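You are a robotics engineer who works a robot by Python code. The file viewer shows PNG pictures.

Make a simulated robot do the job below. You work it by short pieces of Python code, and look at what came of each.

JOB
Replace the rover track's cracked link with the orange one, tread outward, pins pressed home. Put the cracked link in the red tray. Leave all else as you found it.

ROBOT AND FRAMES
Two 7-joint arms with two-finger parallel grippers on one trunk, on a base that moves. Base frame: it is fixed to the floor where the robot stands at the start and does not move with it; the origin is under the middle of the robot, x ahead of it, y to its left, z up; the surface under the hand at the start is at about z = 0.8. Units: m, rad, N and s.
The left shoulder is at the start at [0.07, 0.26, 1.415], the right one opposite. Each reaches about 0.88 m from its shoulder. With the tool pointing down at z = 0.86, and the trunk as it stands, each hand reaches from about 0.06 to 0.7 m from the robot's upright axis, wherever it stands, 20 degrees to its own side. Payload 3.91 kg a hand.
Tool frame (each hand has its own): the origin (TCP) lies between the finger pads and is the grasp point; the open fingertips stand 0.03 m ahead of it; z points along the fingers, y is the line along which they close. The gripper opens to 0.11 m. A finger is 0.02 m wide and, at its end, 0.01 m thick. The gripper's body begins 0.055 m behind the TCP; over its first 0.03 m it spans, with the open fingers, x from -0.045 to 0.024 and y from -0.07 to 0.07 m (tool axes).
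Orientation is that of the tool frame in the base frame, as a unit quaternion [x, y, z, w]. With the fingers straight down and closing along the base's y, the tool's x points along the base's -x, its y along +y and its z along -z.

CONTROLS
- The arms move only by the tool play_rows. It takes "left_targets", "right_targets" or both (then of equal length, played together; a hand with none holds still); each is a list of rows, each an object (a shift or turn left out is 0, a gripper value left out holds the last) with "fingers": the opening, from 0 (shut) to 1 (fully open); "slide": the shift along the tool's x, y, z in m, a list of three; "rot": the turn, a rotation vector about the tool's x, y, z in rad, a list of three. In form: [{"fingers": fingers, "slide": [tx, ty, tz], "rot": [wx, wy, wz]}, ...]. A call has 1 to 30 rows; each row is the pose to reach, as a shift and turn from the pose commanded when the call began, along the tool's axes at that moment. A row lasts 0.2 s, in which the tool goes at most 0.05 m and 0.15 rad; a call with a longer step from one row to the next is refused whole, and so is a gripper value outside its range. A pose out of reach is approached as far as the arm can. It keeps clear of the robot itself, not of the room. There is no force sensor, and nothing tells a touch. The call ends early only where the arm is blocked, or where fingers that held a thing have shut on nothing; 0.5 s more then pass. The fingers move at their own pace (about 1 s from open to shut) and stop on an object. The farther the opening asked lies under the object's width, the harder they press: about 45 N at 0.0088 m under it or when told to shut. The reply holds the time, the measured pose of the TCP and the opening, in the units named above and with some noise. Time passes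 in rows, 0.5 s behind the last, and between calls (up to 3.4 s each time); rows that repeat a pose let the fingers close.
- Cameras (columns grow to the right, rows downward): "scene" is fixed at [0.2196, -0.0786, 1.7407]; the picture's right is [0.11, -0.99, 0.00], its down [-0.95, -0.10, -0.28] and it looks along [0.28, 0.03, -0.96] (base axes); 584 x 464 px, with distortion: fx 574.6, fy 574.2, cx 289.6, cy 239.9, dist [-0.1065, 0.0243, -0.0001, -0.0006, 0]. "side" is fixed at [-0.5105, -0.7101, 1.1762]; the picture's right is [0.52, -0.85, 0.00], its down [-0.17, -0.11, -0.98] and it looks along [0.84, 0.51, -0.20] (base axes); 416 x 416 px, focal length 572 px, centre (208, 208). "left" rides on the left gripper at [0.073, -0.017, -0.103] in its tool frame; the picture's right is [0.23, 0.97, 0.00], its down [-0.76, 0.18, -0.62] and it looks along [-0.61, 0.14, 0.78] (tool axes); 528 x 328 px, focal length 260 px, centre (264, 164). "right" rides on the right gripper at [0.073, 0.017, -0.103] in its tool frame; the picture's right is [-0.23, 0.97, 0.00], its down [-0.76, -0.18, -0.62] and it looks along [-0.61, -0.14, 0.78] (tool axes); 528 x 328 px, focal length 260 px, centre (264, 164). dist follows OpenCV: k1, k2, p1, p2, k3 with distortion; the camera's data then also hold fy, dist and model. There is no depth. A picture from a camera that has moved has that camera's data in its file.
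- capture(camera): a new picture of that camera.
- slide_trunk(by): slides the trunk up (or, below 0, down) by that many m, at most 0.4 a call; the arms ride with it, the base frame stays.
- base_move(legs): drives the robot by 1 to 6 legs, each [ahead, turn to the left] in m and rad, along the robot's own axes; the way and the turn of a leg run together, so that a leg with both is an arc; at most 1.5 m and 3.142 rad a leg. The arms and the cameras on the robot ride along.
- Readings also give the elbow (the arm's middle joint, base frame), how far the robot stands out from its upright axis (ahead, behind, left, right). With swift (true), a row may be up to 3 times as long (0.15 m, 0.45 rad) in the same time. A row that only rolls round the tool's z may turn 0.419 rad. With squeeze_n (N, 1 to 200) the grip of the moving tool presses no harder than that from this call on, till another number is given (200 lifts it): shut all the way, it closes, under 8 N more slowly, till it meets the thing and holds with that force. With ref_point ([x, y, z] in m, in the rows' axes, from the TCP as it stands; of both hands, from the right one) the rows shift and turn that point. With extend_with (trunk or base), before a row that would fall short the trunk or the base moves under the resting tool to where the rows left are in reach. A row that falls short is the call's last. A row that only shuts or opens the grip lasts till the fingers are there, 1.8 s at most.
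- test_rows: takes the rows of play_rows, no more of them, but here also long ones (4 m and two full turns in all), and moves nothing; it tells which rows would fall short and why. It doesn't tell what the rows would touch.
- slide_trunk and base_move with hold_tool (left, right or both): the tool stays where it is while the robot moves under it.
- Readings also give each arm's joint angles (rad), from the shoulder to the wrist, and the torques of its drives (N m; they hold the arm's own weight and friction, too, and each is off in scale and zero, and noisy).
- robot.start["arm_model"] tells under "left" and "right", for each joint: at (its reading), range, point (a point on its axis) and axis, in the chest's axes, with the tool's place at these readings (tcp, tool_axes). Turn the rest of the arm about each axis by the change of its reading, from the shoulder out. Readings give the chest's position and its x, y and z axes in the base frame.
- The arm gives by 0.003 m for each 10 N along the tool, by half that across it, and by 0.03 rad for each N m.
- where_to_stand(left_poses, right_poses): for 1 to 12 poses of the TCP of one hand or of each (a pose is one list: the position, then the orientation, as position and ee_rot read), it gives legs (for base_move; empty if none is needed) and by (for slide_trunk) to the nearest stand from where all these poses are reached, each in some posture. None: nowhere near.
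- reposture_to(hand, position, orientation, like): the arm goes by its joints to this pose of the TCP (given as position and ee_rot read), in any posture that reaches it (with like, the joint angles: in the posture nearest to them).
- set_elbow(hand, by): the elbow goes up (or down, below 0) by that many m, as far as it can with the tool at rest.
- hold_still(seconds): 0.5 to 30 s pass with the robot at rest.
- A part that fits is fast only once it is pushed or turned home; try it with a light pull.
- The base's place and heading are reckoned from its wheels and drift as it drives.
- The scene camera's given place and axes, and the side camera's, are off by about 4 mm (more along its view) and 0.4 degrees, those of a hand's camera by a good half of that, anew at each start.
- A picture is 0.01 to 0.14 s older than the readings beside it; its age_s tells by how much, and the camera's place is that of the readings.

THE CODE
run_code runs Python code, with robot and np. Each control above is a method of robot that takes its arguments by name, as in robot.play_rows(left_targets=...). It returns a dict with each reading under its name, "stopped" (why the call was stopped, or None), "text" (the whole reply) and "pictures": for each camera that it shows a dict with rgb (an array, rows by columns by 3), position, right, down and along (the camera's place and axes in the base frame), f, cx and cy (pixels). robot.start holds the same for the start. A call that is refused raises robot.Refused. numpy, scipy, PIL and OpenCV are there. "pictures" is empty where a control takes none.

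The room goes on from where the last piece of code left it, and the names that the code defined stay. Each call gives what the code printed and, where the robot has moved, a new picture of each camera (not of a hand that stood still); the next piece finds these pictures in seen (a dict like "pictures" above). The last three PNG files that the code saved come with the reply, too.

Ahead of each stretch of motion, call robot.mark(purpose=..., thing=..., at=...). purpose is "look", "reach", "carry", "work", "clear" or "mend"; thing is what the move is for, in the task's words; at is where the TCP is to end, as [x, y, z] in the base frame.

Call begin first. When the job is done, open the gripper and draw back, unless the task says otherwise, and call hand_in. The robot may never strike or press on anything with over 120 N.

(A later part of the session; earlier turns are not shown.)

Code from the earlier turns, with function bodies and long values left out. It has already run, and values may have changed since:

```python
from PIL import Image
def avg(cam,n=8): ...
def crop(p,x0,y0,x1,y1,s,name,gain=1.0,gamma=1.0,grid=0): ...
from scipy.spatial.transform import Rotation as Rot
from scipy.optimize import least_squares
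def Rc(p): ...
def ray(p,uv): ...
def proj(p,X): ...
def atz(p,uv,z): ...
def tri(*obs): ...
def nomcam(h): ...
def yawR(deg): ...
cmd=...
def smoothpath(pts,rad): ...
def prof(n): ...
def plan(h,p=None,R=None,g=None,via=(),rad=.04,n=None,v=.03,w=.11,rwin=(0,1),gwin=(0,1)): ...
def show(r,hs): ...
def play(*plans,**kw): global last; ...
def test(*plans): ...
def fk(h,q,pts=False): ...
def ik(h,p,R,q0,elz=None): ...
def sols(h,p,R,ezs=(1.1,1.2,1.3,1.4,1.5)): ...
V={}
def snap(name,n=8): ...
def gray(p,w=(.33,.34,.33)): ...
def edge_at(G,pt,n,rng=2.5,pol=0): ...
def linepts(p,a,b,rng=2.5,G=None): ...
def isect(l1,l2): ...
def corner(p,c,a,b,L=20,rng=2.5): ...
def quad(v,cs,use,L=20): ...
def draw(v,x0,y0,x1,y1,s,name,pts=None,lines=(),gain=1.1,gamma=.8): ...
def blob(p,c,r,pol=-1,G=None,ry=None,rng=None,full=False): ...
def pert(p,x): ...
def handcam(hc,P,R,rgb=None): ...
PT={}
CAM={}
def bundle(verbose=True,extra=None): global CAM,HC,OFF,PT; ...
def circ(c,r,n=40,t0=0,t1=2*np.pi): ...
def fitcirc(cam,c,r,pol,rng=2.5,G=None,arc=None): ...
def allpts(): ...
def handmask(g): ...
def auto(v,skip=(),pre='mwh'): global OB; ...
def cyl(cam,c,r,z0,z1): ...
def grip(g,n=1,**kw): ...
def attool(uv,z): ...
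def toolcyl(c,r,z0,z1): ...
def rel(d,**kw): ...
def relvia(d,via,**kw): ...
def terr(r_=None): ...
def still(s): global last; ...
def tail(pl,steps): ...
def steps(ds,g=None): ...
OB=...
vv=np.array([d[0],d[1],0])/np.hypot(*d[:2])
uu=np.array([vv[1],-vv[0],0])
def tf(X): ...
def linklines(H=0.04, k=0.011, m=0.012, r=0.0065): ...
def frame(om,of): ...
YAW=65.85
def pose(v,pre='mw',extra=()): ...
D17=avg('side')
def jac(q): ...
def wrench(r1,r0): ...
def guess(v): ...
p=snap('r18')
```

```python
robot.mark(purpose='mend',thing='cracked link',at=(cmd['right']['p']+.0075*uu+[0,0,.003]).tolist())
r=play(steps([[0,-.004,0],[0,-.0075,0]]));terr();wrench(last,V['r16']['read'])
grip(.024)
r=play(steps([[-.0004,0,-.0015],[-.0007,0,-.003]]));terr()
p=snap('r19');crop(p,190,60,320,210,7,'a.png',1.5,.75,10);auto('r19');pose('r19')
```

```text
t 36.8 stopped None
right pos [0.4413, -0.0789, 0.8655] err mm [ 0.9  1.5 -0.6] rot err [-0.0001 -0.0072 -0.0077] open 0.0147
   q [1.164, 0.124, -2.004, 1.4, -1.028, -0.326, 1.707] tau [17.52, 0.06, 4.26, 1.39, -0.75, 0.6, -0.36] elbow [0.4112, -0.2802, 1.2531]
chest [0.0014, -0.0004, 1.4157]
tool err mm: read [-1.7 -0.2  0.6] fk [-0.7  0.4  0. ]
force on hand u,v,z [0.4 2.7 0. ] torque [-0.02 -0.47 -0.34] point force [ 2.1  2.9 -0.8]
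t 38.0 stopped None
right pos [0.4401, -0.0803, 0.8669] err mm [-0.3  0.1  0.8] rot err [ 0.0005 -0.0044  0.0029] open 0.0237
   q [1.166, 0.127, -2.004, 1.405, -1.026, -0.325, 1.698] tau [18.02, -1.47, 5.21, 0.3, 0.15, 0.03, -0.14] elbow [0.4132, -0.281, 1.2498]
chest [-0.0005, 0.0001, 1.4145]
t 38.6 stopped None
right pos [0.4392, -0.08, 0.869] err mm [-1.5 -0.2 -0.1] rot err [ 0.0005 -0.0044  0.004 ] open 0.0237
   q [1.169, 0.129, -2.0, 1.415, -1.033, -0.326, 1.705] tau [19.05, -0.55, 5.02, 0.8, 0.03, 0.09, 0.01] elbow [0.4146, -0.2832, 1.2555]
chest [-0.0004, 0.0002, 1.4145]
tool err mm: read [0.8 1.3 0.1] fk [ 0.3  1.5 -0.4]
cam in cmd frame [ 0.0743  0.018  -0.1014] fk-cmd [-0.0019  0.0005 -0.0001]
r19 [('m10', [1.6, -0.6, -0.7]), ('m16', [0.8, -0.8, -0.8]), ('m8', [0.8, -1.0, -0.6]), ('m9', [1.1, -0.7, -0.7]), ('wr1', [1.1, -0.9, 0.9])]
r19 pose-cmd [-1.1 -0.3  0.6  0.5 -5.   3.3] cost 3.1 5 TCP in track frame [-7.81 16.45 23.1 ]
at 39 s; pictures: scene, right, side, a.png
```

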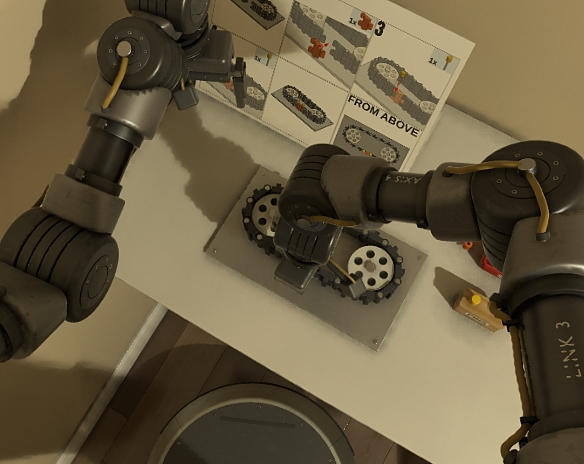

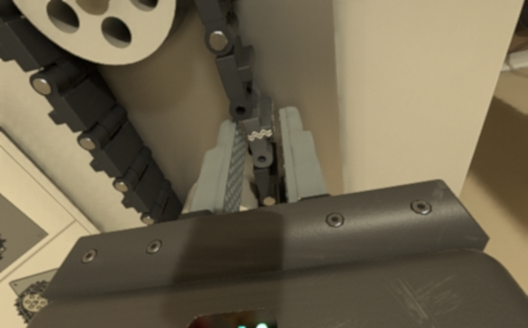

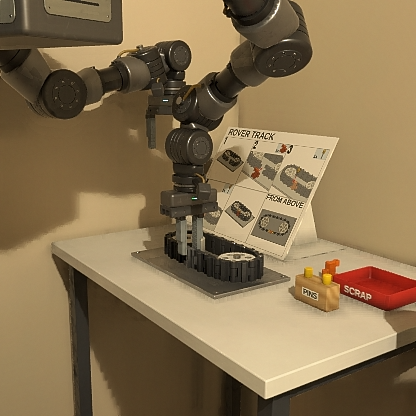

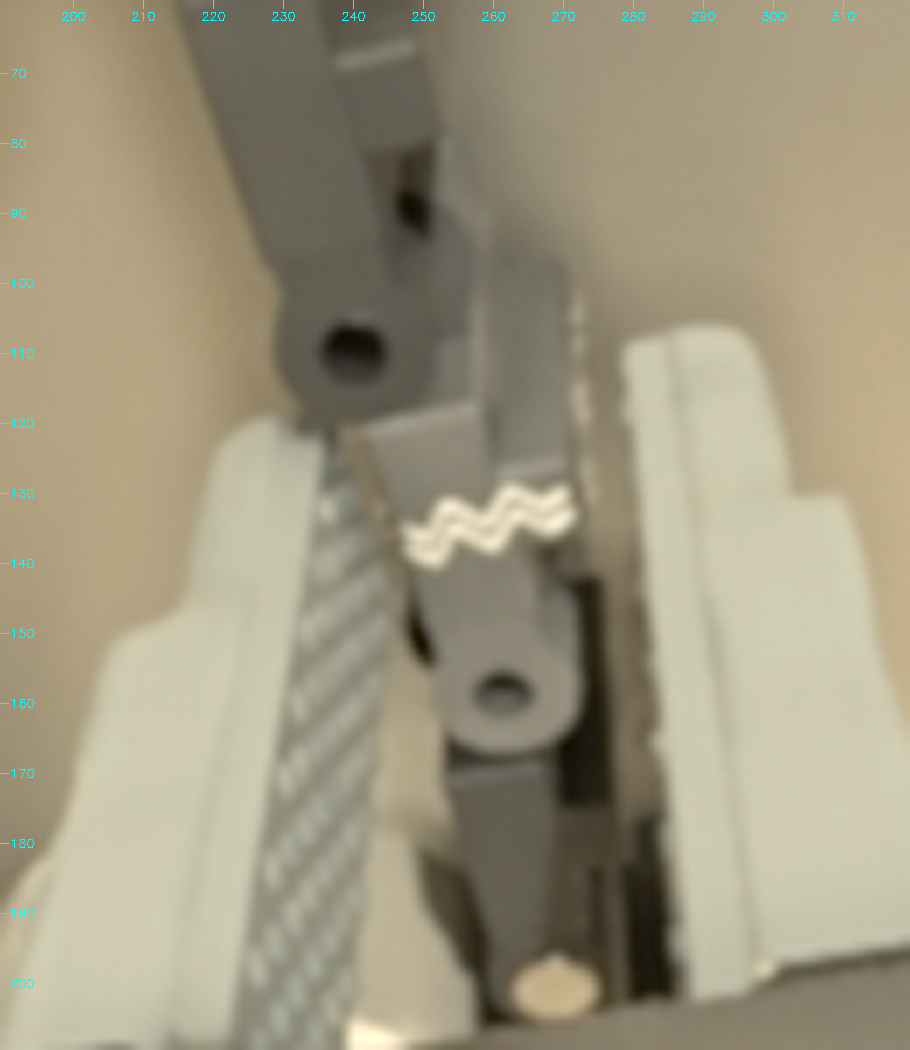

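```python
r=play(steps([[-.0015,0,.0003],[-.0028,0,.0006]]));terr()
p=snap('r20');auto('r20');c=pose('r20');t_=tf(c['P'])
if 18.2<t_[1]<20.5:
    grip(0.);ref=last
    robot.mark(purpose='work',thing='cracked link',at=(cmd['right']['p']-.016*uu).tolist())
    r=play(steps([[0,.002,0],[0,.005,0],[0,.007,0]]));terr();wrench(last,ref)
    p=snap('r21');auto('r21');pose('r21')
crop(p,190,60,320,210,7,'a.png',1.5,.75,10)
```

```text
t 39.3 stopped None
right pos [0.4411, -0.077, 0.8692] err mm [-0.7  0.2  0.7] rot err [ 0.0005 -0.0044  0.004 ] open 0.0237
   q [1.169, 0.119, -1.998, 1.401, -1.035, -0.321, 1.702] tau [17.37, -1.54, 5.48, 0.95, 0.01, 0.02, 0.0] elbow [0.4126, -0.28, 1.2556]
chest [-0.0002, 0.0004, 1.4145]
tool err mm: read [ 0.1  0.8 -0.7] fk [-0.9  1.  -1.1]
cam in cmd frame [ 0.0721  0.0167 -0.1022] fk-cmd [-0.0008  0.0017  0.0006]
r20 [('m10', [-0.9, -0.7, -0.8]), ('m16', [-1.1, -1.2, -0.7]), ('m9', [-0.8, -1.0, -0.6])]
r20 pose-cmd [-0.9  0.8  1.   0.6 -4.4  3.4] cost 1.4 3 TCP in track frame [-8.02 20.33 22.96]
t 39.9 stopped None
right pos [0.4413, -0.0771, 0.8691] err mm [-0.5  0.1  0.6] rot err [ 0.0005 -0.0044  0.004 ] open 0.0146
   q [1.169, 0.119, -1.998, 1.4, -1.035, -0.319, 1.702] tau [18.18, -1.43, 5.08, 1.04, 0.07, 0.04, -0.07] elbow [0.4126, -0.28, 1.2556]
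chest [-0.0002, 0.0003, 1.4145]
t 40.9 stopped None
right pos [0.436, -0.0733, 0.8699] err mm [0.5 1.  1.4] rot err [ 0.0005 -0.0044  0.004 ] open 0.0145
   q [1.164, 0.115, -1.995, 1.415, -1.044, -0.333, 1.719] tau [18.44, -1.27, 5.41, 0.71, 0.12, 0.03, -0.17] elbow [0.4138, -0.2756, 1.255]
chest [-0.0002, 0.0001, 1.4145]
tool err mm: read [-1.2 -0.1 -1.4] fk [-1.1  0.7 -1.2]
force on hand u,v,z [-1.4 -1.   0.3] torque [ 0.15 -0.26 -0.09] point force [-0.3 -0.2 -0.4]
cam in cmd frame [ 0.0715  0.0176 -0.1026] fk-cmd [-0.0003  0.0014  0.0007]
r21 [('m10', [-0.3, 0.9, -0.7]), ('m16', [-0.8, 1.0, -0.9]), ('m8', [-0.4, 0.4, -0.7]), ('m9', [-0.3, 0.6, -0.7]), ('wr1', [-0.6, 0.7, 1.0])]
r21 pose-cmd [ 0.1  1.   1.3  0.5 -4.9  3.6] cost 2.2 5 TCP in track frame [-14.24  20.89  23.24]
at 41 s; pictures: scene, right, side, a.png
```

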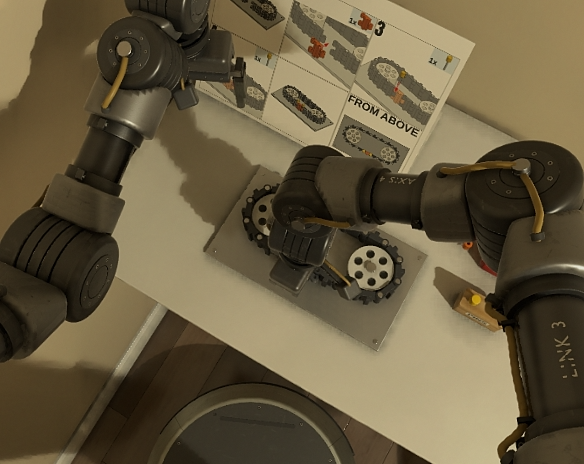

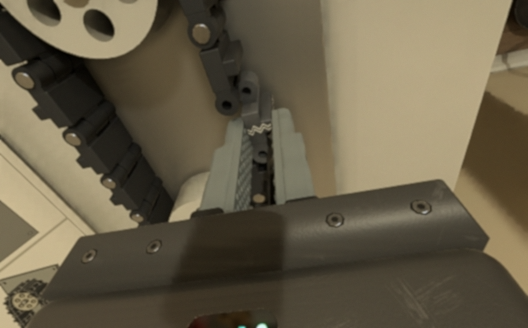

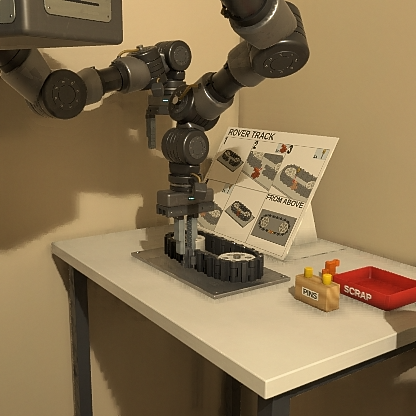

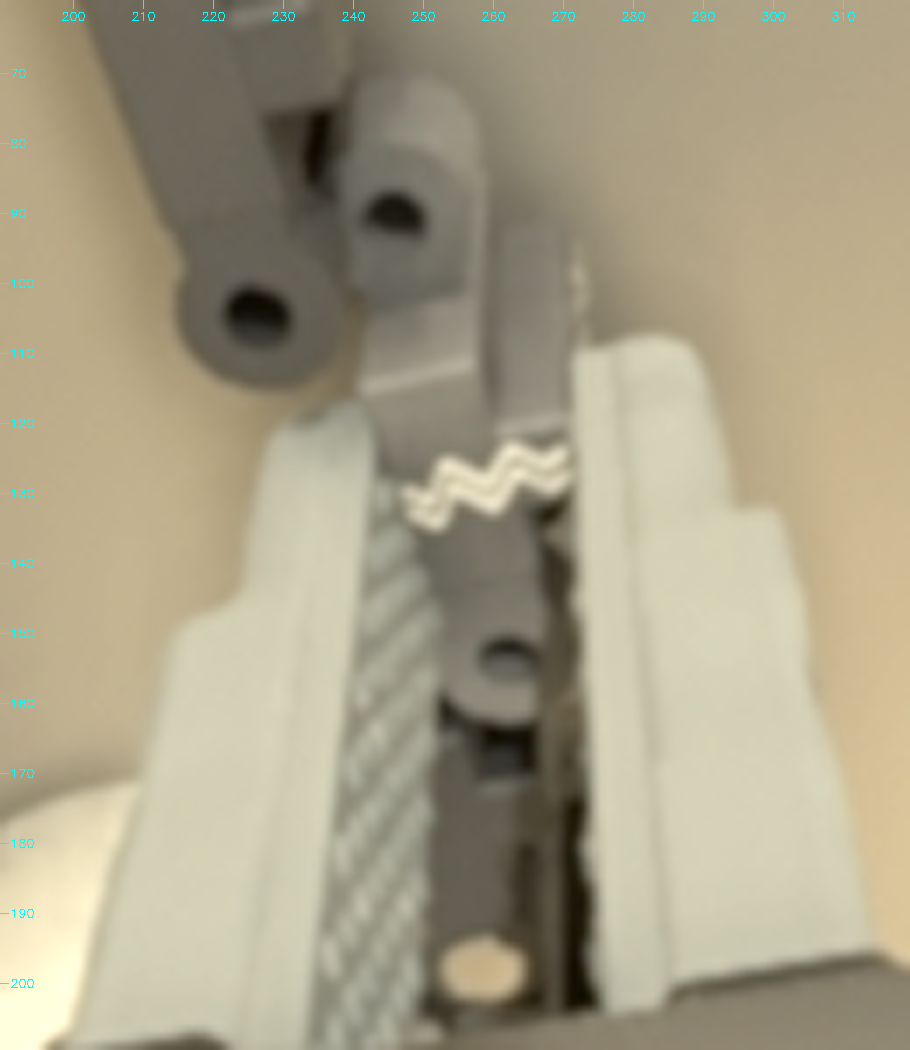

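```python
print('tray floor',tri((CAM['S'],(506.5,217.3)),(CAM['r0'],(251.8,101.5))))
print('cracked link in tool',attool((262.2,153.5),.023),attool((245.8,90.6),.035))
c0=cmd['right']['p'].copy();TR=np.array([.503,-.455]);o_=c0-.016*uu
pl=tail(plan('right',[*TR,.872],yawR(-14.8),via=[o_,[*o_[:2],.955],[*TR,.955]],rad=.03,n=19,rwin=(.17,.85)),[[0,0,-.004]])
# keep the first part level: slide out before rising
cmd_save=dict(cmd['right']);cmd['right']=dict(p=c0-.011*uu,R=cmd_save['R'],g=0.)
pl=tail(plan('right',[*TR,.872],yawR(-14.8),via=[c0-.018*uu+[0,0,.004],[*(c0-.018*uu)[:2],.96],[*TR,.96]],rad=.03,n=19,rwin=(.17,.87)),[[0,0,-.004]])
off=cmd_save['R'].inv().apply(-.011*uu);cmd['right']=cmd_save
for row in pl['rows']:row['slide']=(np.array(row['slide'])+off).tolist()
pl['rows']=[dict(slide=(off*f).tolist()) for f in(.35,1)]+pl['rows']
t_=robot.test_rows(right_targets=pl['rows'])['text'];print(t_)
if 'every row' in t_:
    robot.mark(purpose='carry',thing='cracked link, to the red tray',at=[*TR,.868])
    r=play(pl);terr()
    p=snap('r22');crop(p,130,0,528,230,3,'a.png',1.2,.8,20)
    D22=avg('side');crop(D22,310,240,416,320,10,'b.png',1.1,.8,10)
    S22=avg('scene');crop(S22,265,230,350,300,12,'c.png',1.4,.7,10)
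```

```text
tray floor (array([ 0.5719, -0.4153,  0.8167]), [array([-0.1,  0.2]), array([-0. ,  0.3])])
cracked link in tool [-0.0148 -0.0028  0.023 ] [ 0.0218 -0.0037  0.035 ]
every row is in reach
t 45.7 stopped None
right pos [0.5033, -0.4555, 0.8671] err mm [ 0.3 -0.5 -0.9] rot err [ 0.0035 -0.0045 -0.0003] open 0.0145
   q [1.117, 0.785, -1.843, 1.141, -0.895, -0.056, 2.21] tau [17.21, 5.25, 4.61, -0.67, 0.13, 0.01, -0.07] elbow [0.3227, -0.5051, 1.2815]
chest [-0.0003, -0.0, 1.4146]
tool err mm: read [-0.4 -0.4  0.9] fk [ 0.4  0.1 -0. ]
cam in cmd frame [ 0.0728  0.0165 -0.1011] fk-cmd [-0.0006  0.0002 -0.0004]
at 46 s; pictures: scene, right, side, a.png, b.png, c.png
```

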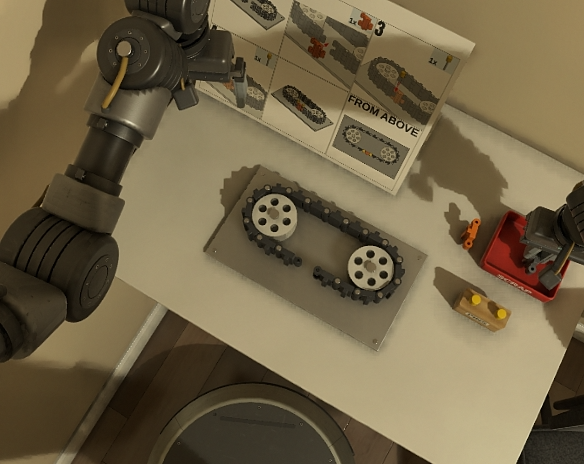

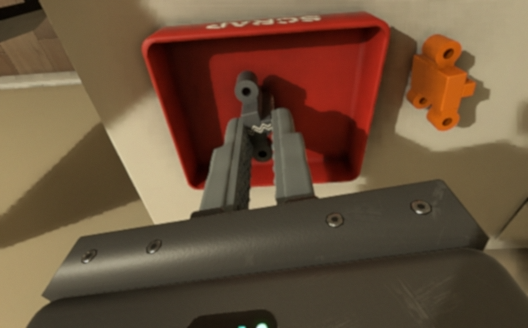

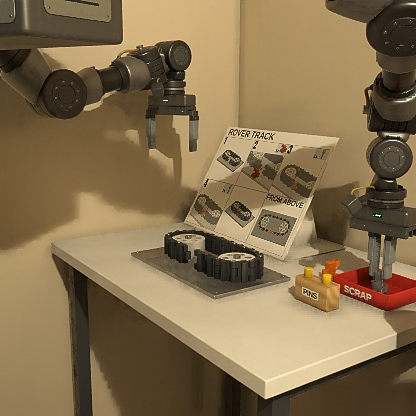

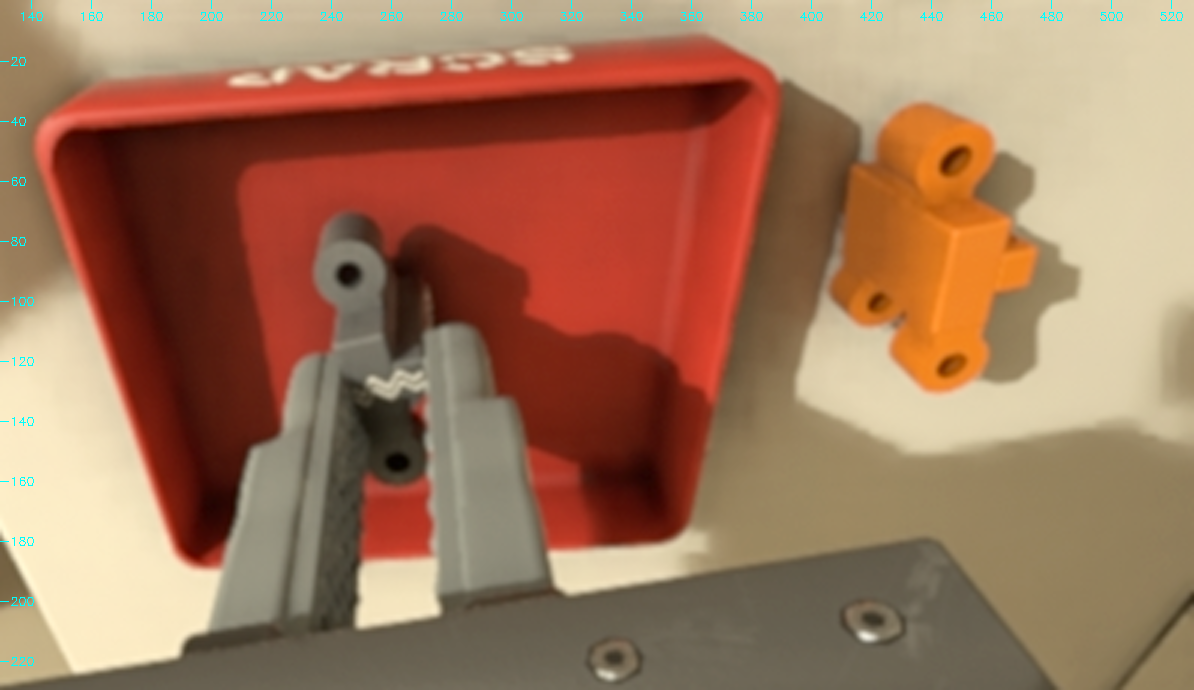

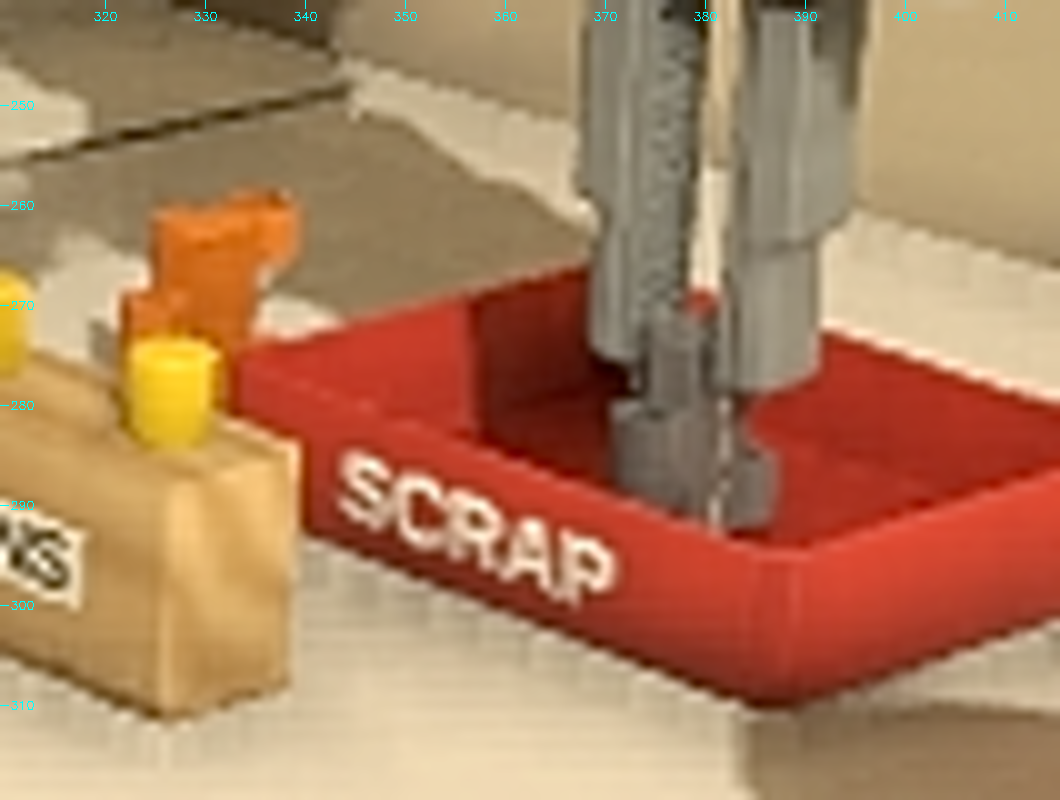

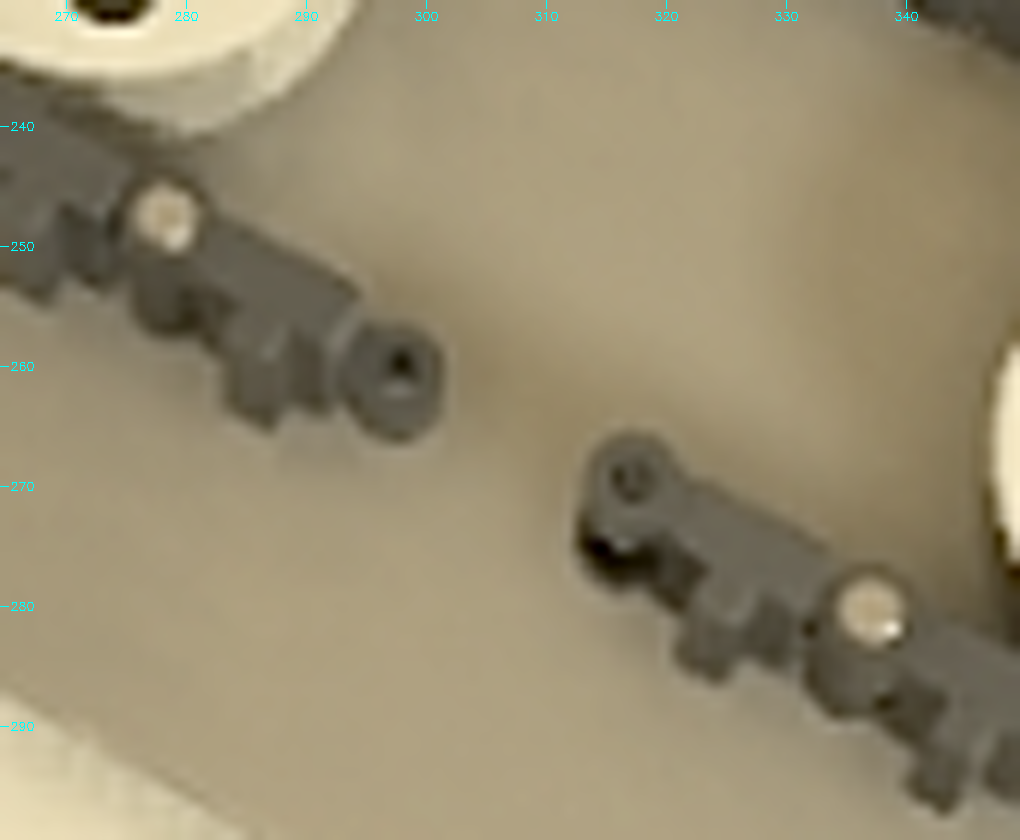

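```python
OB+=[('r22','of',np.array((446.6,121.2)),.3),('r22','om',np.array((448.3,53.2)),.3),('r14','of',np.array((123.8,205.2)),.3),('r14','om',np.array((165.5,182.6)),.3)]
bundle(False);print(PT['of'],PT['om'],PT['kB'],PT['h1'],PT['h2'])
o,Rl=frame(PT['om'],PT['of']);yo=np.degrees(np.arctan2(Rl[1,1],Rl[0,1]));print(yo)
GO=o+Rl@np.array([-.003,.020,.0225]);print(GO)
robot.mark(purpose='carry',thing='cracked link, into the red tray',at=(cmd['right']['p']-[0,0,.0015]).tolist())
play(steps([[0,0,.0015]]))
robot.mark(purpose='clear',thing='cracked link in the red tray',at=cmd['right']['p'].tolist())
grip(.032)
robot.mark(purpose='reach',thing='orange link',at=GO.tolist())
c0=cmd['right']['p']
r=play(tail(plan('right',GO+[0,0,.003],yawR(yo),via=[[*c0[:2],.905],[*GO[:2],.905]],rad=.025,v=.025),[[0,0,-.003]]));terr()
p=snap('r23');crop(p,190,50,330,190,7,'a.png',1.1,.8,10)
D23=avg('side');crop(D23,310,240,416,320,10,'b.png',1.1,.8,10)
```

```text
cost 148.26132128287443 353
S [ 0.0001 -0.0002 -0.0005  0.0022 -0.0054 -0.0029] 
D [-0.0011  0.0018  0.0031 -0.0067  0.0049  0.003 ] 
H [ 0.0043  0.0026 -0.0036 -0.0014  0.0009 -0.0004] [0.0003 0.0003 0.0006 0.0013 0.0017 0.0013] 
off [ 0.0004  0.0004  0.0001  0.0007 -0.003   0.0005] [ 0.0001 -0.0009]
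r0 [-0.0003  0.0007  0.0005  0.0017 -0.0021 -0.0011]
r1 [0.0003 0.0002 0.0004 0.0014 0.0009 0.0009]
r2 [ 0.0002  0.0004 -0.0012 -0.0001 -0.0024  0.0001]
r3 [-0.      0.0004 -0.0015 -0.0005 -0.0044  0.0025]
r4 [ 0.0002  0.0004 -0.0002  0.0023 -0.0031  0.0025]
r5 [ 0.0014  0.0003  0.0017 -0.0006 -0.0034  0.0027]
r10 [ 0.0001  0.0017 -0.0004  0.0003 -0.0007 -0.    ]
r11 [ 0.0006  0.0018 -0.0005  0.0026 -0.001   0.001 ]
r12 [ 0.0015 -0.0003  0.0003  0.0013 -0.0036 -0.0003]
r13 [ 0.0007  0.0005  0.001   0.0028 -0.0032  0.0004]
r14 [ 0.0006 -0.0001  0.0002  0.0042 -0.0037  0.0009]
r15 [ 0.0016  0.0002  0.0002 -0.0007 -0.0031 -0.0025]
r16 [ 0.0008  0.0004  0.0005 -0.0004 -0.0028 -0.0026]
r18 [ 0.0072 -0.0013 -0.0003 -0.0053 -0.0146 -0.008 ]
r19 [-0.001  -0.0004  0.0002  0.0003 -0.0044  0.0029]
r20 [-0.0006  0.0006  0.0005  0.0006 -0.0042  0.0031]
r21 [ 0.0002  0.0008  0.0009  0.0005 -0.0044  0.0033]
r22 [-0.0001  0.0004 -0.0005  0.0029 -0.004   0.0008]
fing [[0.5, -0.3], [0.7, 0.2], [-0.4, -0.3], [-0.2, -0.5], [0.8, -0.2], [-1.0, 0.4], [1.0, 0.7], [0.9, -0.0], [-1.0, 0.8]]
[ 0.5507 -0.3559  0.8387] [ 0.5159 -0.3466  0.8269] [ 0.44   -0.0985  0.8461] [ 0.415  -0.3512  0.8437] [ 0.3969 -0.3915  0.8437]
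-14.930640839870465
[ 0.536  -0.3489  0.8612]
t 46.3 stopped None
right pos [0.5037, -0.4549, 0.8667] err mm [0.7 0.1 0.2] rot err [ 0.0035 -0.0045 -0.0003] open 0.0145
   q [1.114, 0.784, -1.841, 1.138, -0.894, -0.056, 2.21] tau [16.96, 5.23, 4.1, -0.31, 0.08, -0.01, -0.07] elbow [0.3263, -0.507, 1.2804]
chest [-0.0002, -0.0, 1.4146]
t 46.9 stopped None
right pos [0.5039, -0.4551, 0.8664] err mm [ 0.9 -0.1 -0.1] rot err [ 0.0035 -0.0045 -0.0003] open 0.0314
   q [1.114, 0.782, -1.841, 1.134, -0.892, -0.054, 2.208] tau [17.62, 5.17, 4.24, -0.18, 0.06, -0.02, -0.06] elbow [0.3263, -0.507, 1.2804]
chest [-0.0002, -0.0, 1.4146]
t 49.3 stopped None
right pos [0.5374, -0.3493, 0.8613] err mm [ 1.4 -0.4  0.1] rot err [ 0.002  -0.0003  0.002 ] open 0.0314
   q [1.131, 0.571, -1.841, 1.093, -0.949, -0.103, 2.368] tau [19.75, 3.78, 4.46, -0.03, 0.0, -0.11, -0.07] elbow [0.3668, -0.4385, 1.2645]
chest [0.0008, -0.0015, 1.4163]
tool err mm: read [-1.5 -0.1 -0.1] fk [-0.2  0.5  0. ]
cam in cmd frame [ 0.0723  0.0174 -0.1018] fk-cmd [ 0.0011 -0.001   0.0013]
at 49 s; pictures: scene, right, side, a.png, b.png
```

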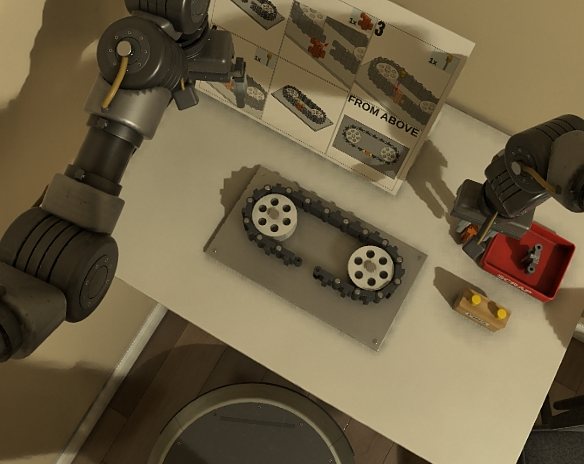

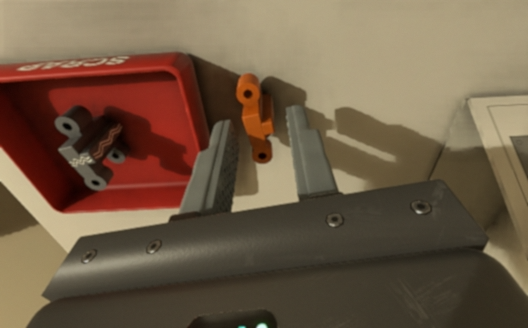

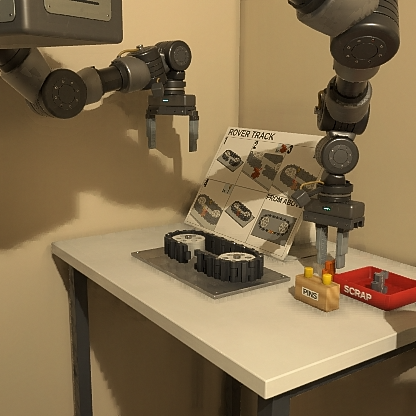

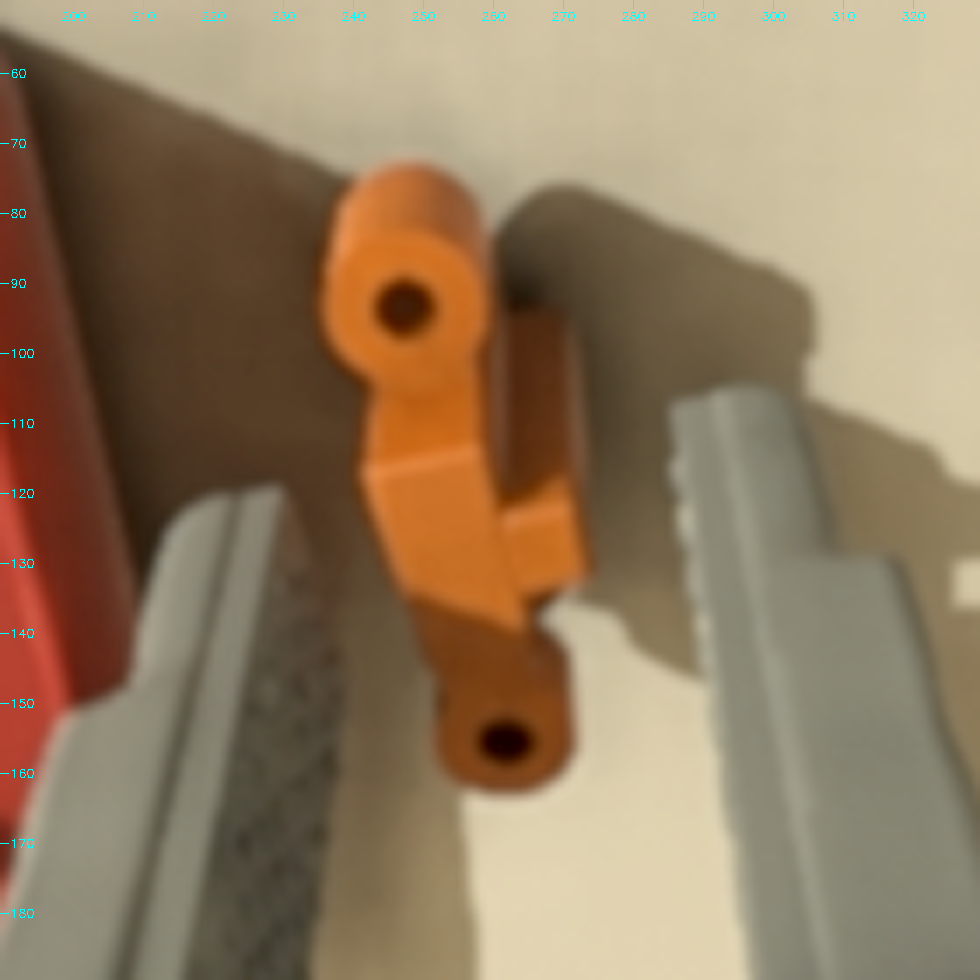

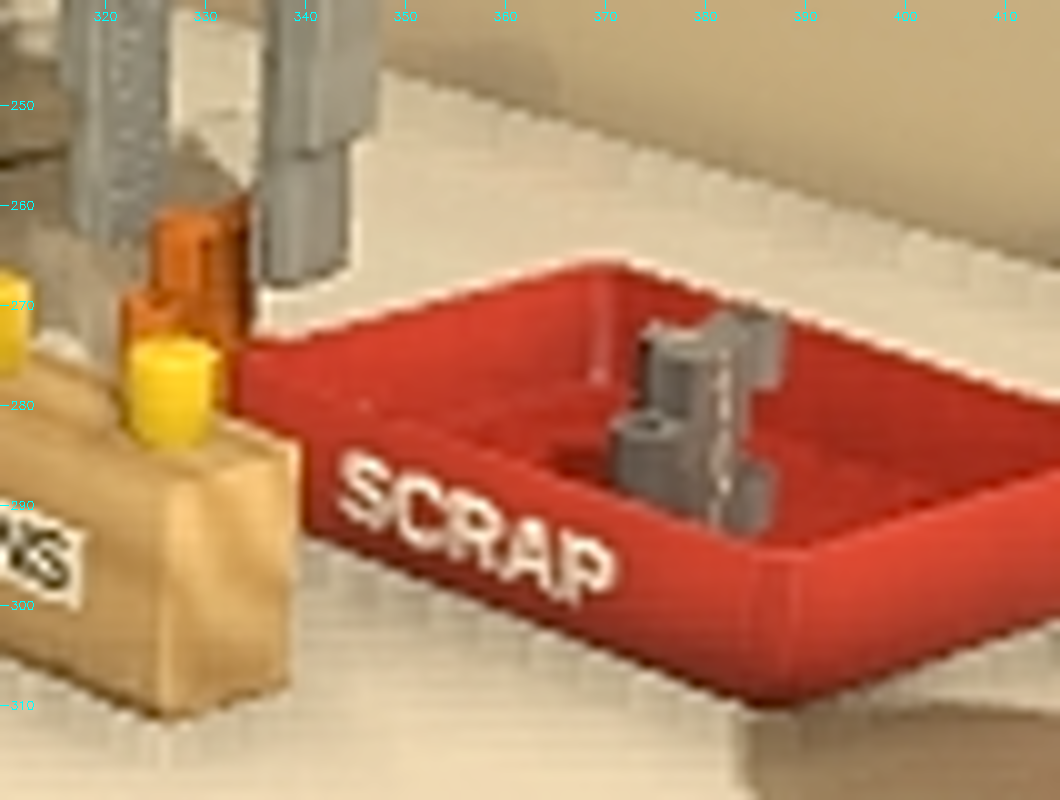

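```python
grip(0.)
p=snap('r24')
def inhand(v,a,b):
    p=V[v];G_=gray(p,(.6,.3,.1));fa=blob(p,a,4,1,G_,ry=3,full=True);fb=blob(p,b,4.2,1,G_,full=True)
    z=least_squares(lambda z:np.linalg.norm((attool(fa[:2],z[0])-attool(fb[:2],z[0]+.0118))[:2])-.036,[.023],x_scale=.001).x[0]
    print(v,fa,fb,'\n  z',z,attool(fa[:2],z),attool(fb[:2],z+.0118),'| at .023',attool(fa[:2],.023),attool(fb[:2],.0348));return fa[:2],fb[:2]
inhand('r22',(262.2,153.5),(245.8,90.8));inhand('r23',(261.8,155.6),(247.3,93.5));inhand('r24',(261.8,155.6),(247.0,93.5))
Image.fromarray(np.hstack([crop(V[v],215,60,305,180,7,'a.png',1.1,.8,10) for v in('r22','r24')])).save('a.png')
```

```text
t 50.1 stopped None
right pos [0.5363, -0.3487, 0.8623] err mm [0.3 0.2 1.1] rot err [ 0.002  -0.0003  0.002 ] open 0.0146
   q [1.131, 0.571, -1.841, 1.093, -0.953, -0.105, 2.37] tau [18.46, 2.83, 4.36, 0.24, 0.07, 0.02, 0.06] elbow [0.3705, -0.4377, 1.2649]
chest [0.0005, -0.0015, 1.4163]
cam in cmd frame [ 0.0728  0.017  -0.1035] fk-cmd [ 0.0001 -0.0019  0.0013]
r22 [262.0537 153.703    3.6296   0.4264   0.0247] [245.8411  91.1903   4.1371   0.0433   0.0577] 
  z 0.021578734765276192 [-0.0138 -0.0027  0.0216] [ 0.0222 -0.0036  0.0334] | at .023 [-0.0148 -0.003   0.023 ] [ 0.0216 -0.0038  0.0348]
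r23 [261.7858 155.5278   3.389    0.3799   0.035 ] [247.3539  93.5665   4.1475   0.079   -0.006 ] 
  z 0.02235971115820718 [-0.0157 -0.0033  0.0224] [ 0.0203 -0.0032  0.0342] | at .023 [-0.0161 -0.0034  0.023 ] [ 0.0201 -0.0033  0.0348]
r24 [262.0315 154.187    3.4154   0.4717  -0.016 ] [247.4865  92.3764   4.1614   0.1035   0.0467] 
  z 0.023304718504310627 [-0.0154 -0.0031  0.0233] [ 0.0206 -0.0031  0.0351] | at .023 [-0.0152 -0.0031  0.023 ] [ 0.0207 -0.0031  0.0348]
at 50 s; pictures: scene, right, side, a.png
```

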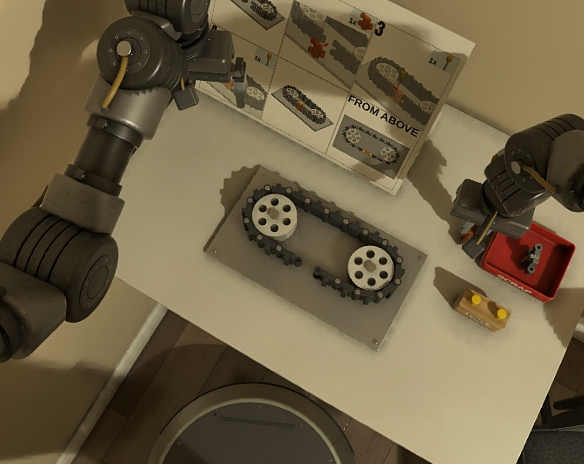

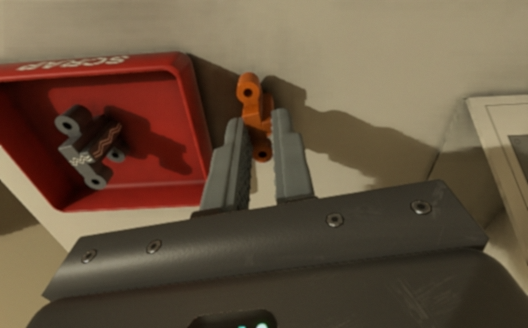

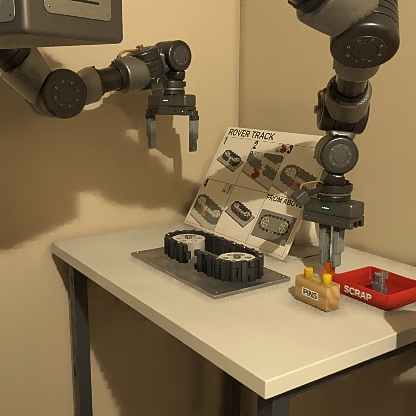

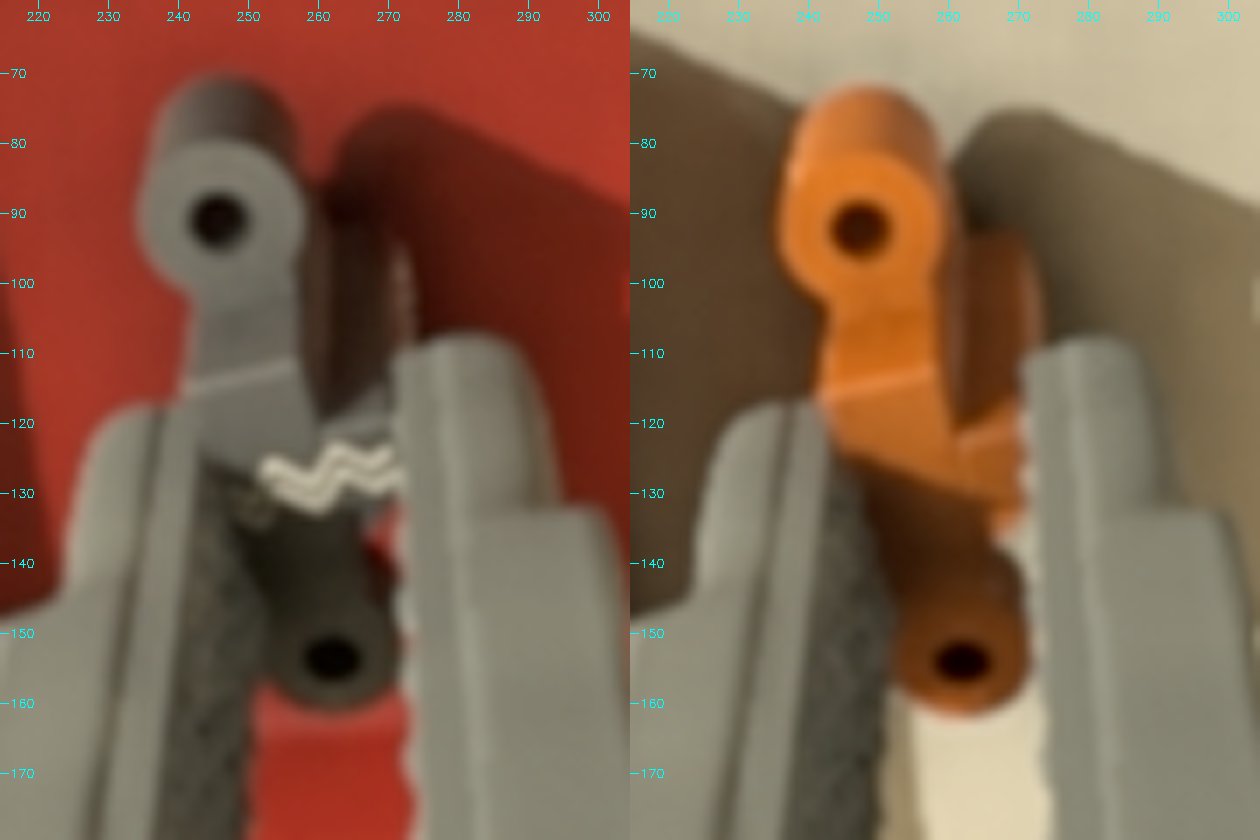

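```python
def TF(u,v,z):return PT['kB']+(u*uu+v*vv+np.array([0,0,z]))*1e-3
T=TF(-22,20.6,25.5)-[.0003,.0006,.0003];c0=cmd['right']['p']
robot.mark(purpose='carry',thing='orange link, into the gap of the track',at=TF(-3.1,20.6,23.5).tolist())
pl=tail(plan('right',T+[0,0,.006],yawR(YAW),via=[[*c0[:2],.95],[*T[:2],.95]],rad=.03,n=18,rwin=(.08,.8)),[[0,0,-.004],[0,0,-.002]])
test(pl)
r=play(pl);terr();ref=last
p=snap('r25');auto('r25');pose('r25');inhand('r25',(262,154.2),(247.5,92.4));crop(p,170,50,320,210,6.5,'a.png',1.3,.8,10)
D25=avg('side');crop(D25,160,225,220,285,15,'b.png',1.3,.7,10)
```

```text
every row is in reach
t 54.5 stopped None
right pos [0.4282, -0.0708, 0.8711] err mm [ 0.1  0.5 -0.2] rot err [-0.0006 -0.0028 -0.0033] open 0.0146
   q [1.175, 0.108, -2.019, 1.45, -1.037, -0.337, 1.766] tau [17.63, -1.46, 5.5, 0.44, 0.07, -0.11, 0.0] elbow [0.4153, -0.2742, 1.2563]
chest [0.0003, 0.0009, 1.4154]
tool err mm: read [-0.5  0.1  0.2] fk [-0.2  1.7 -0.4]
cam in cmd frame [ 0.0725  0.0186 -0.1033] fk-cmd [-0.0012  0.0017  0.0008]
r25 [('m10', [-0.7, -0.2, -0.8]), ('m16', [-1.9, 0.3, -0.9]), ('m8', [-1.0, -0.8, -0.8]), ('m9', [-0.8, -0.5, -0.7]), ('wr1', [-1.3, 0.1, 0.9])]
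r25 pose-cmd [-1.   0.9  0.6 -0.3 -3.8 -2.9] cost 2.8 5 TCP in track frame [-23.29  20.38  25.75]
r25 [261.9928 154.3403   3.7447   0.5059  -0.0412] [247.452   92.6401   4.3161   0.0266   0.0657] 
  z 0.02342821820842876 [-0.0156 -0.0032  0.0234] [ 0.0204 -0.0032  0.0352] | at .023 [-0.0153 -0.0031  0.023 ] [ 0.0206 -0.0031  0.0348]
at 55 s; pictures: scene, right, side, a.png, b.png
```

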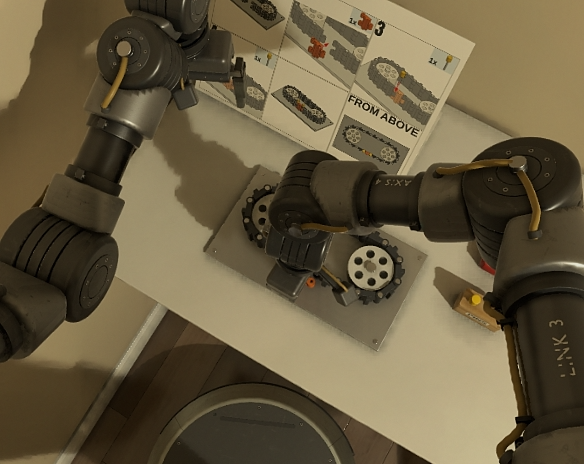

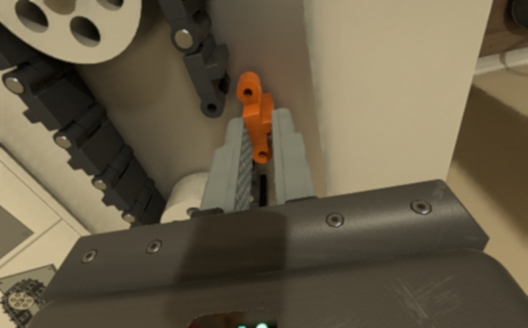

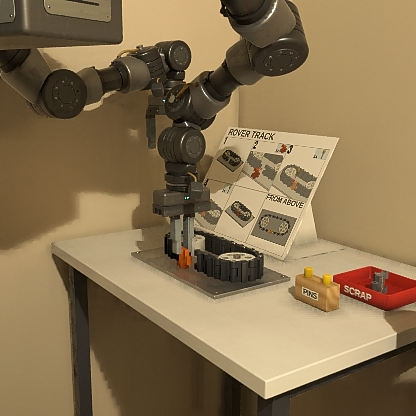

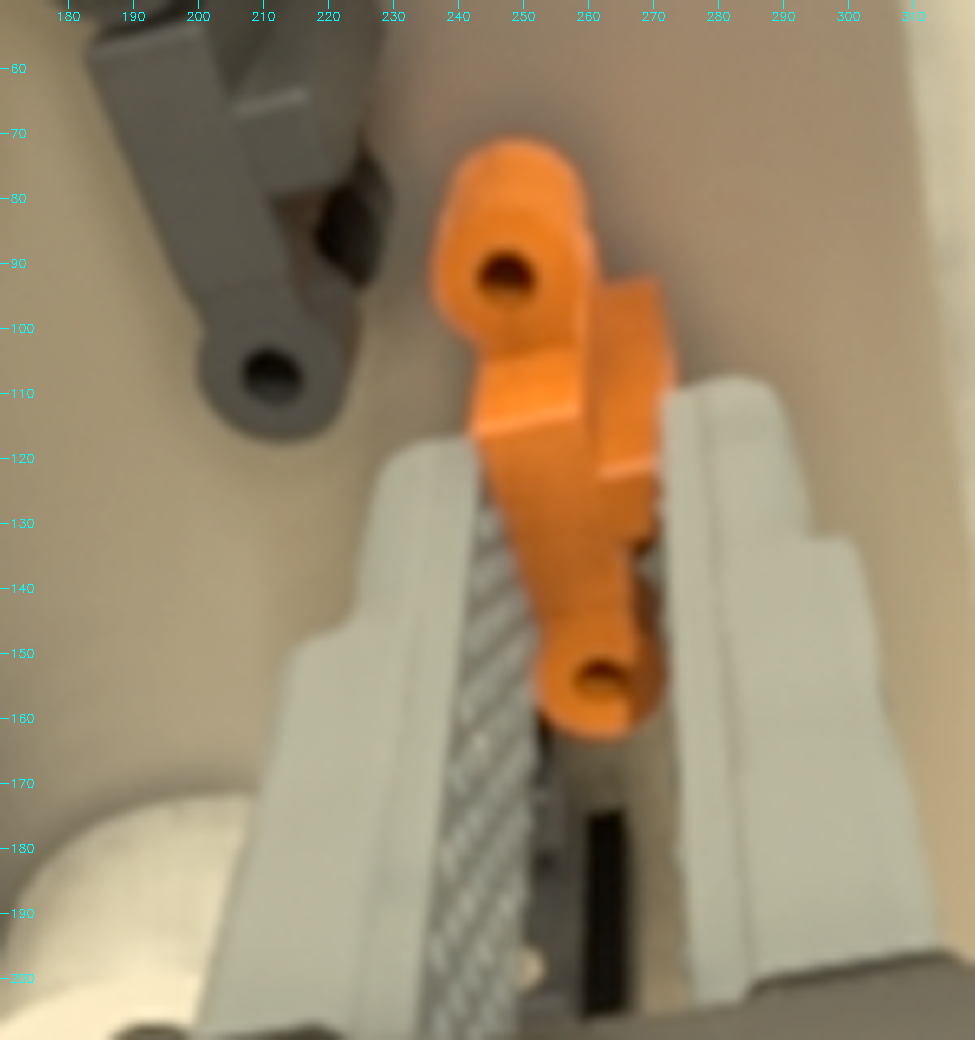

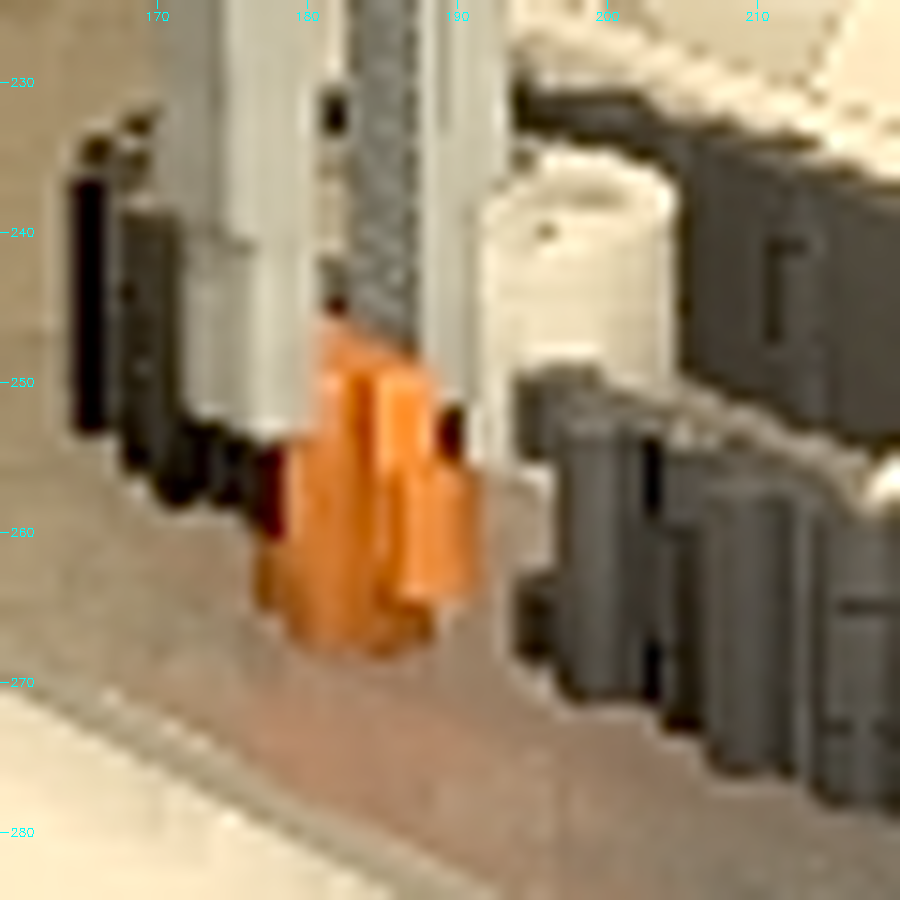

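```python
S25=avg('scene')
c=CAM['r25'];W=lambda q:c['P']+c['R']@np.array(q)
om_,of_=W([.0204,-.0032,.0352]),W([-.0156,-.0032,.0234]);print(tf(om_),tf(of_))
o=fitcirc(c,PT['kB'],.0024,1,3);print('kB resid',o[1])
print(proj(CAM['S'],om_))
bs=blob(S25,proj(CAM['S'],om_),1.6,1,gray(S25,(.8,.2,0)),rng=1.2);X=tri((CAM['S'],bs),(c,(247.45,92.5)));print(bs,tf(X[0]),X[1])
o,Rl=frame(om_,of_);Rt=np.stack([uu,vv,[0,0,1]],1)
draw(D25,170,238,210,276,24,'a.png',[],[proj(CAM['D'],o+L@Rl.T) for L in linklines()]+[proj(CAM['D'],TF(0,-36,0)+L@Rt.T) for L in linklines()],1.3,.7)
crop(S25,285,260,335,300,16,'b.png',1.2,.8,10)
```

```text
[-20.02   0.02  -9.46] [-19.96  36.     2.38]
kB resid [-0.3027  0.1311  0.2783]
[310.7233 281.3436]
[310.9721 281.0027] [-19.71  -0.08  -9.31] [array([-0.1,  0.2]), array([-0.6,  0.3])]
at 55 s; pictures: a.png, b.png
```

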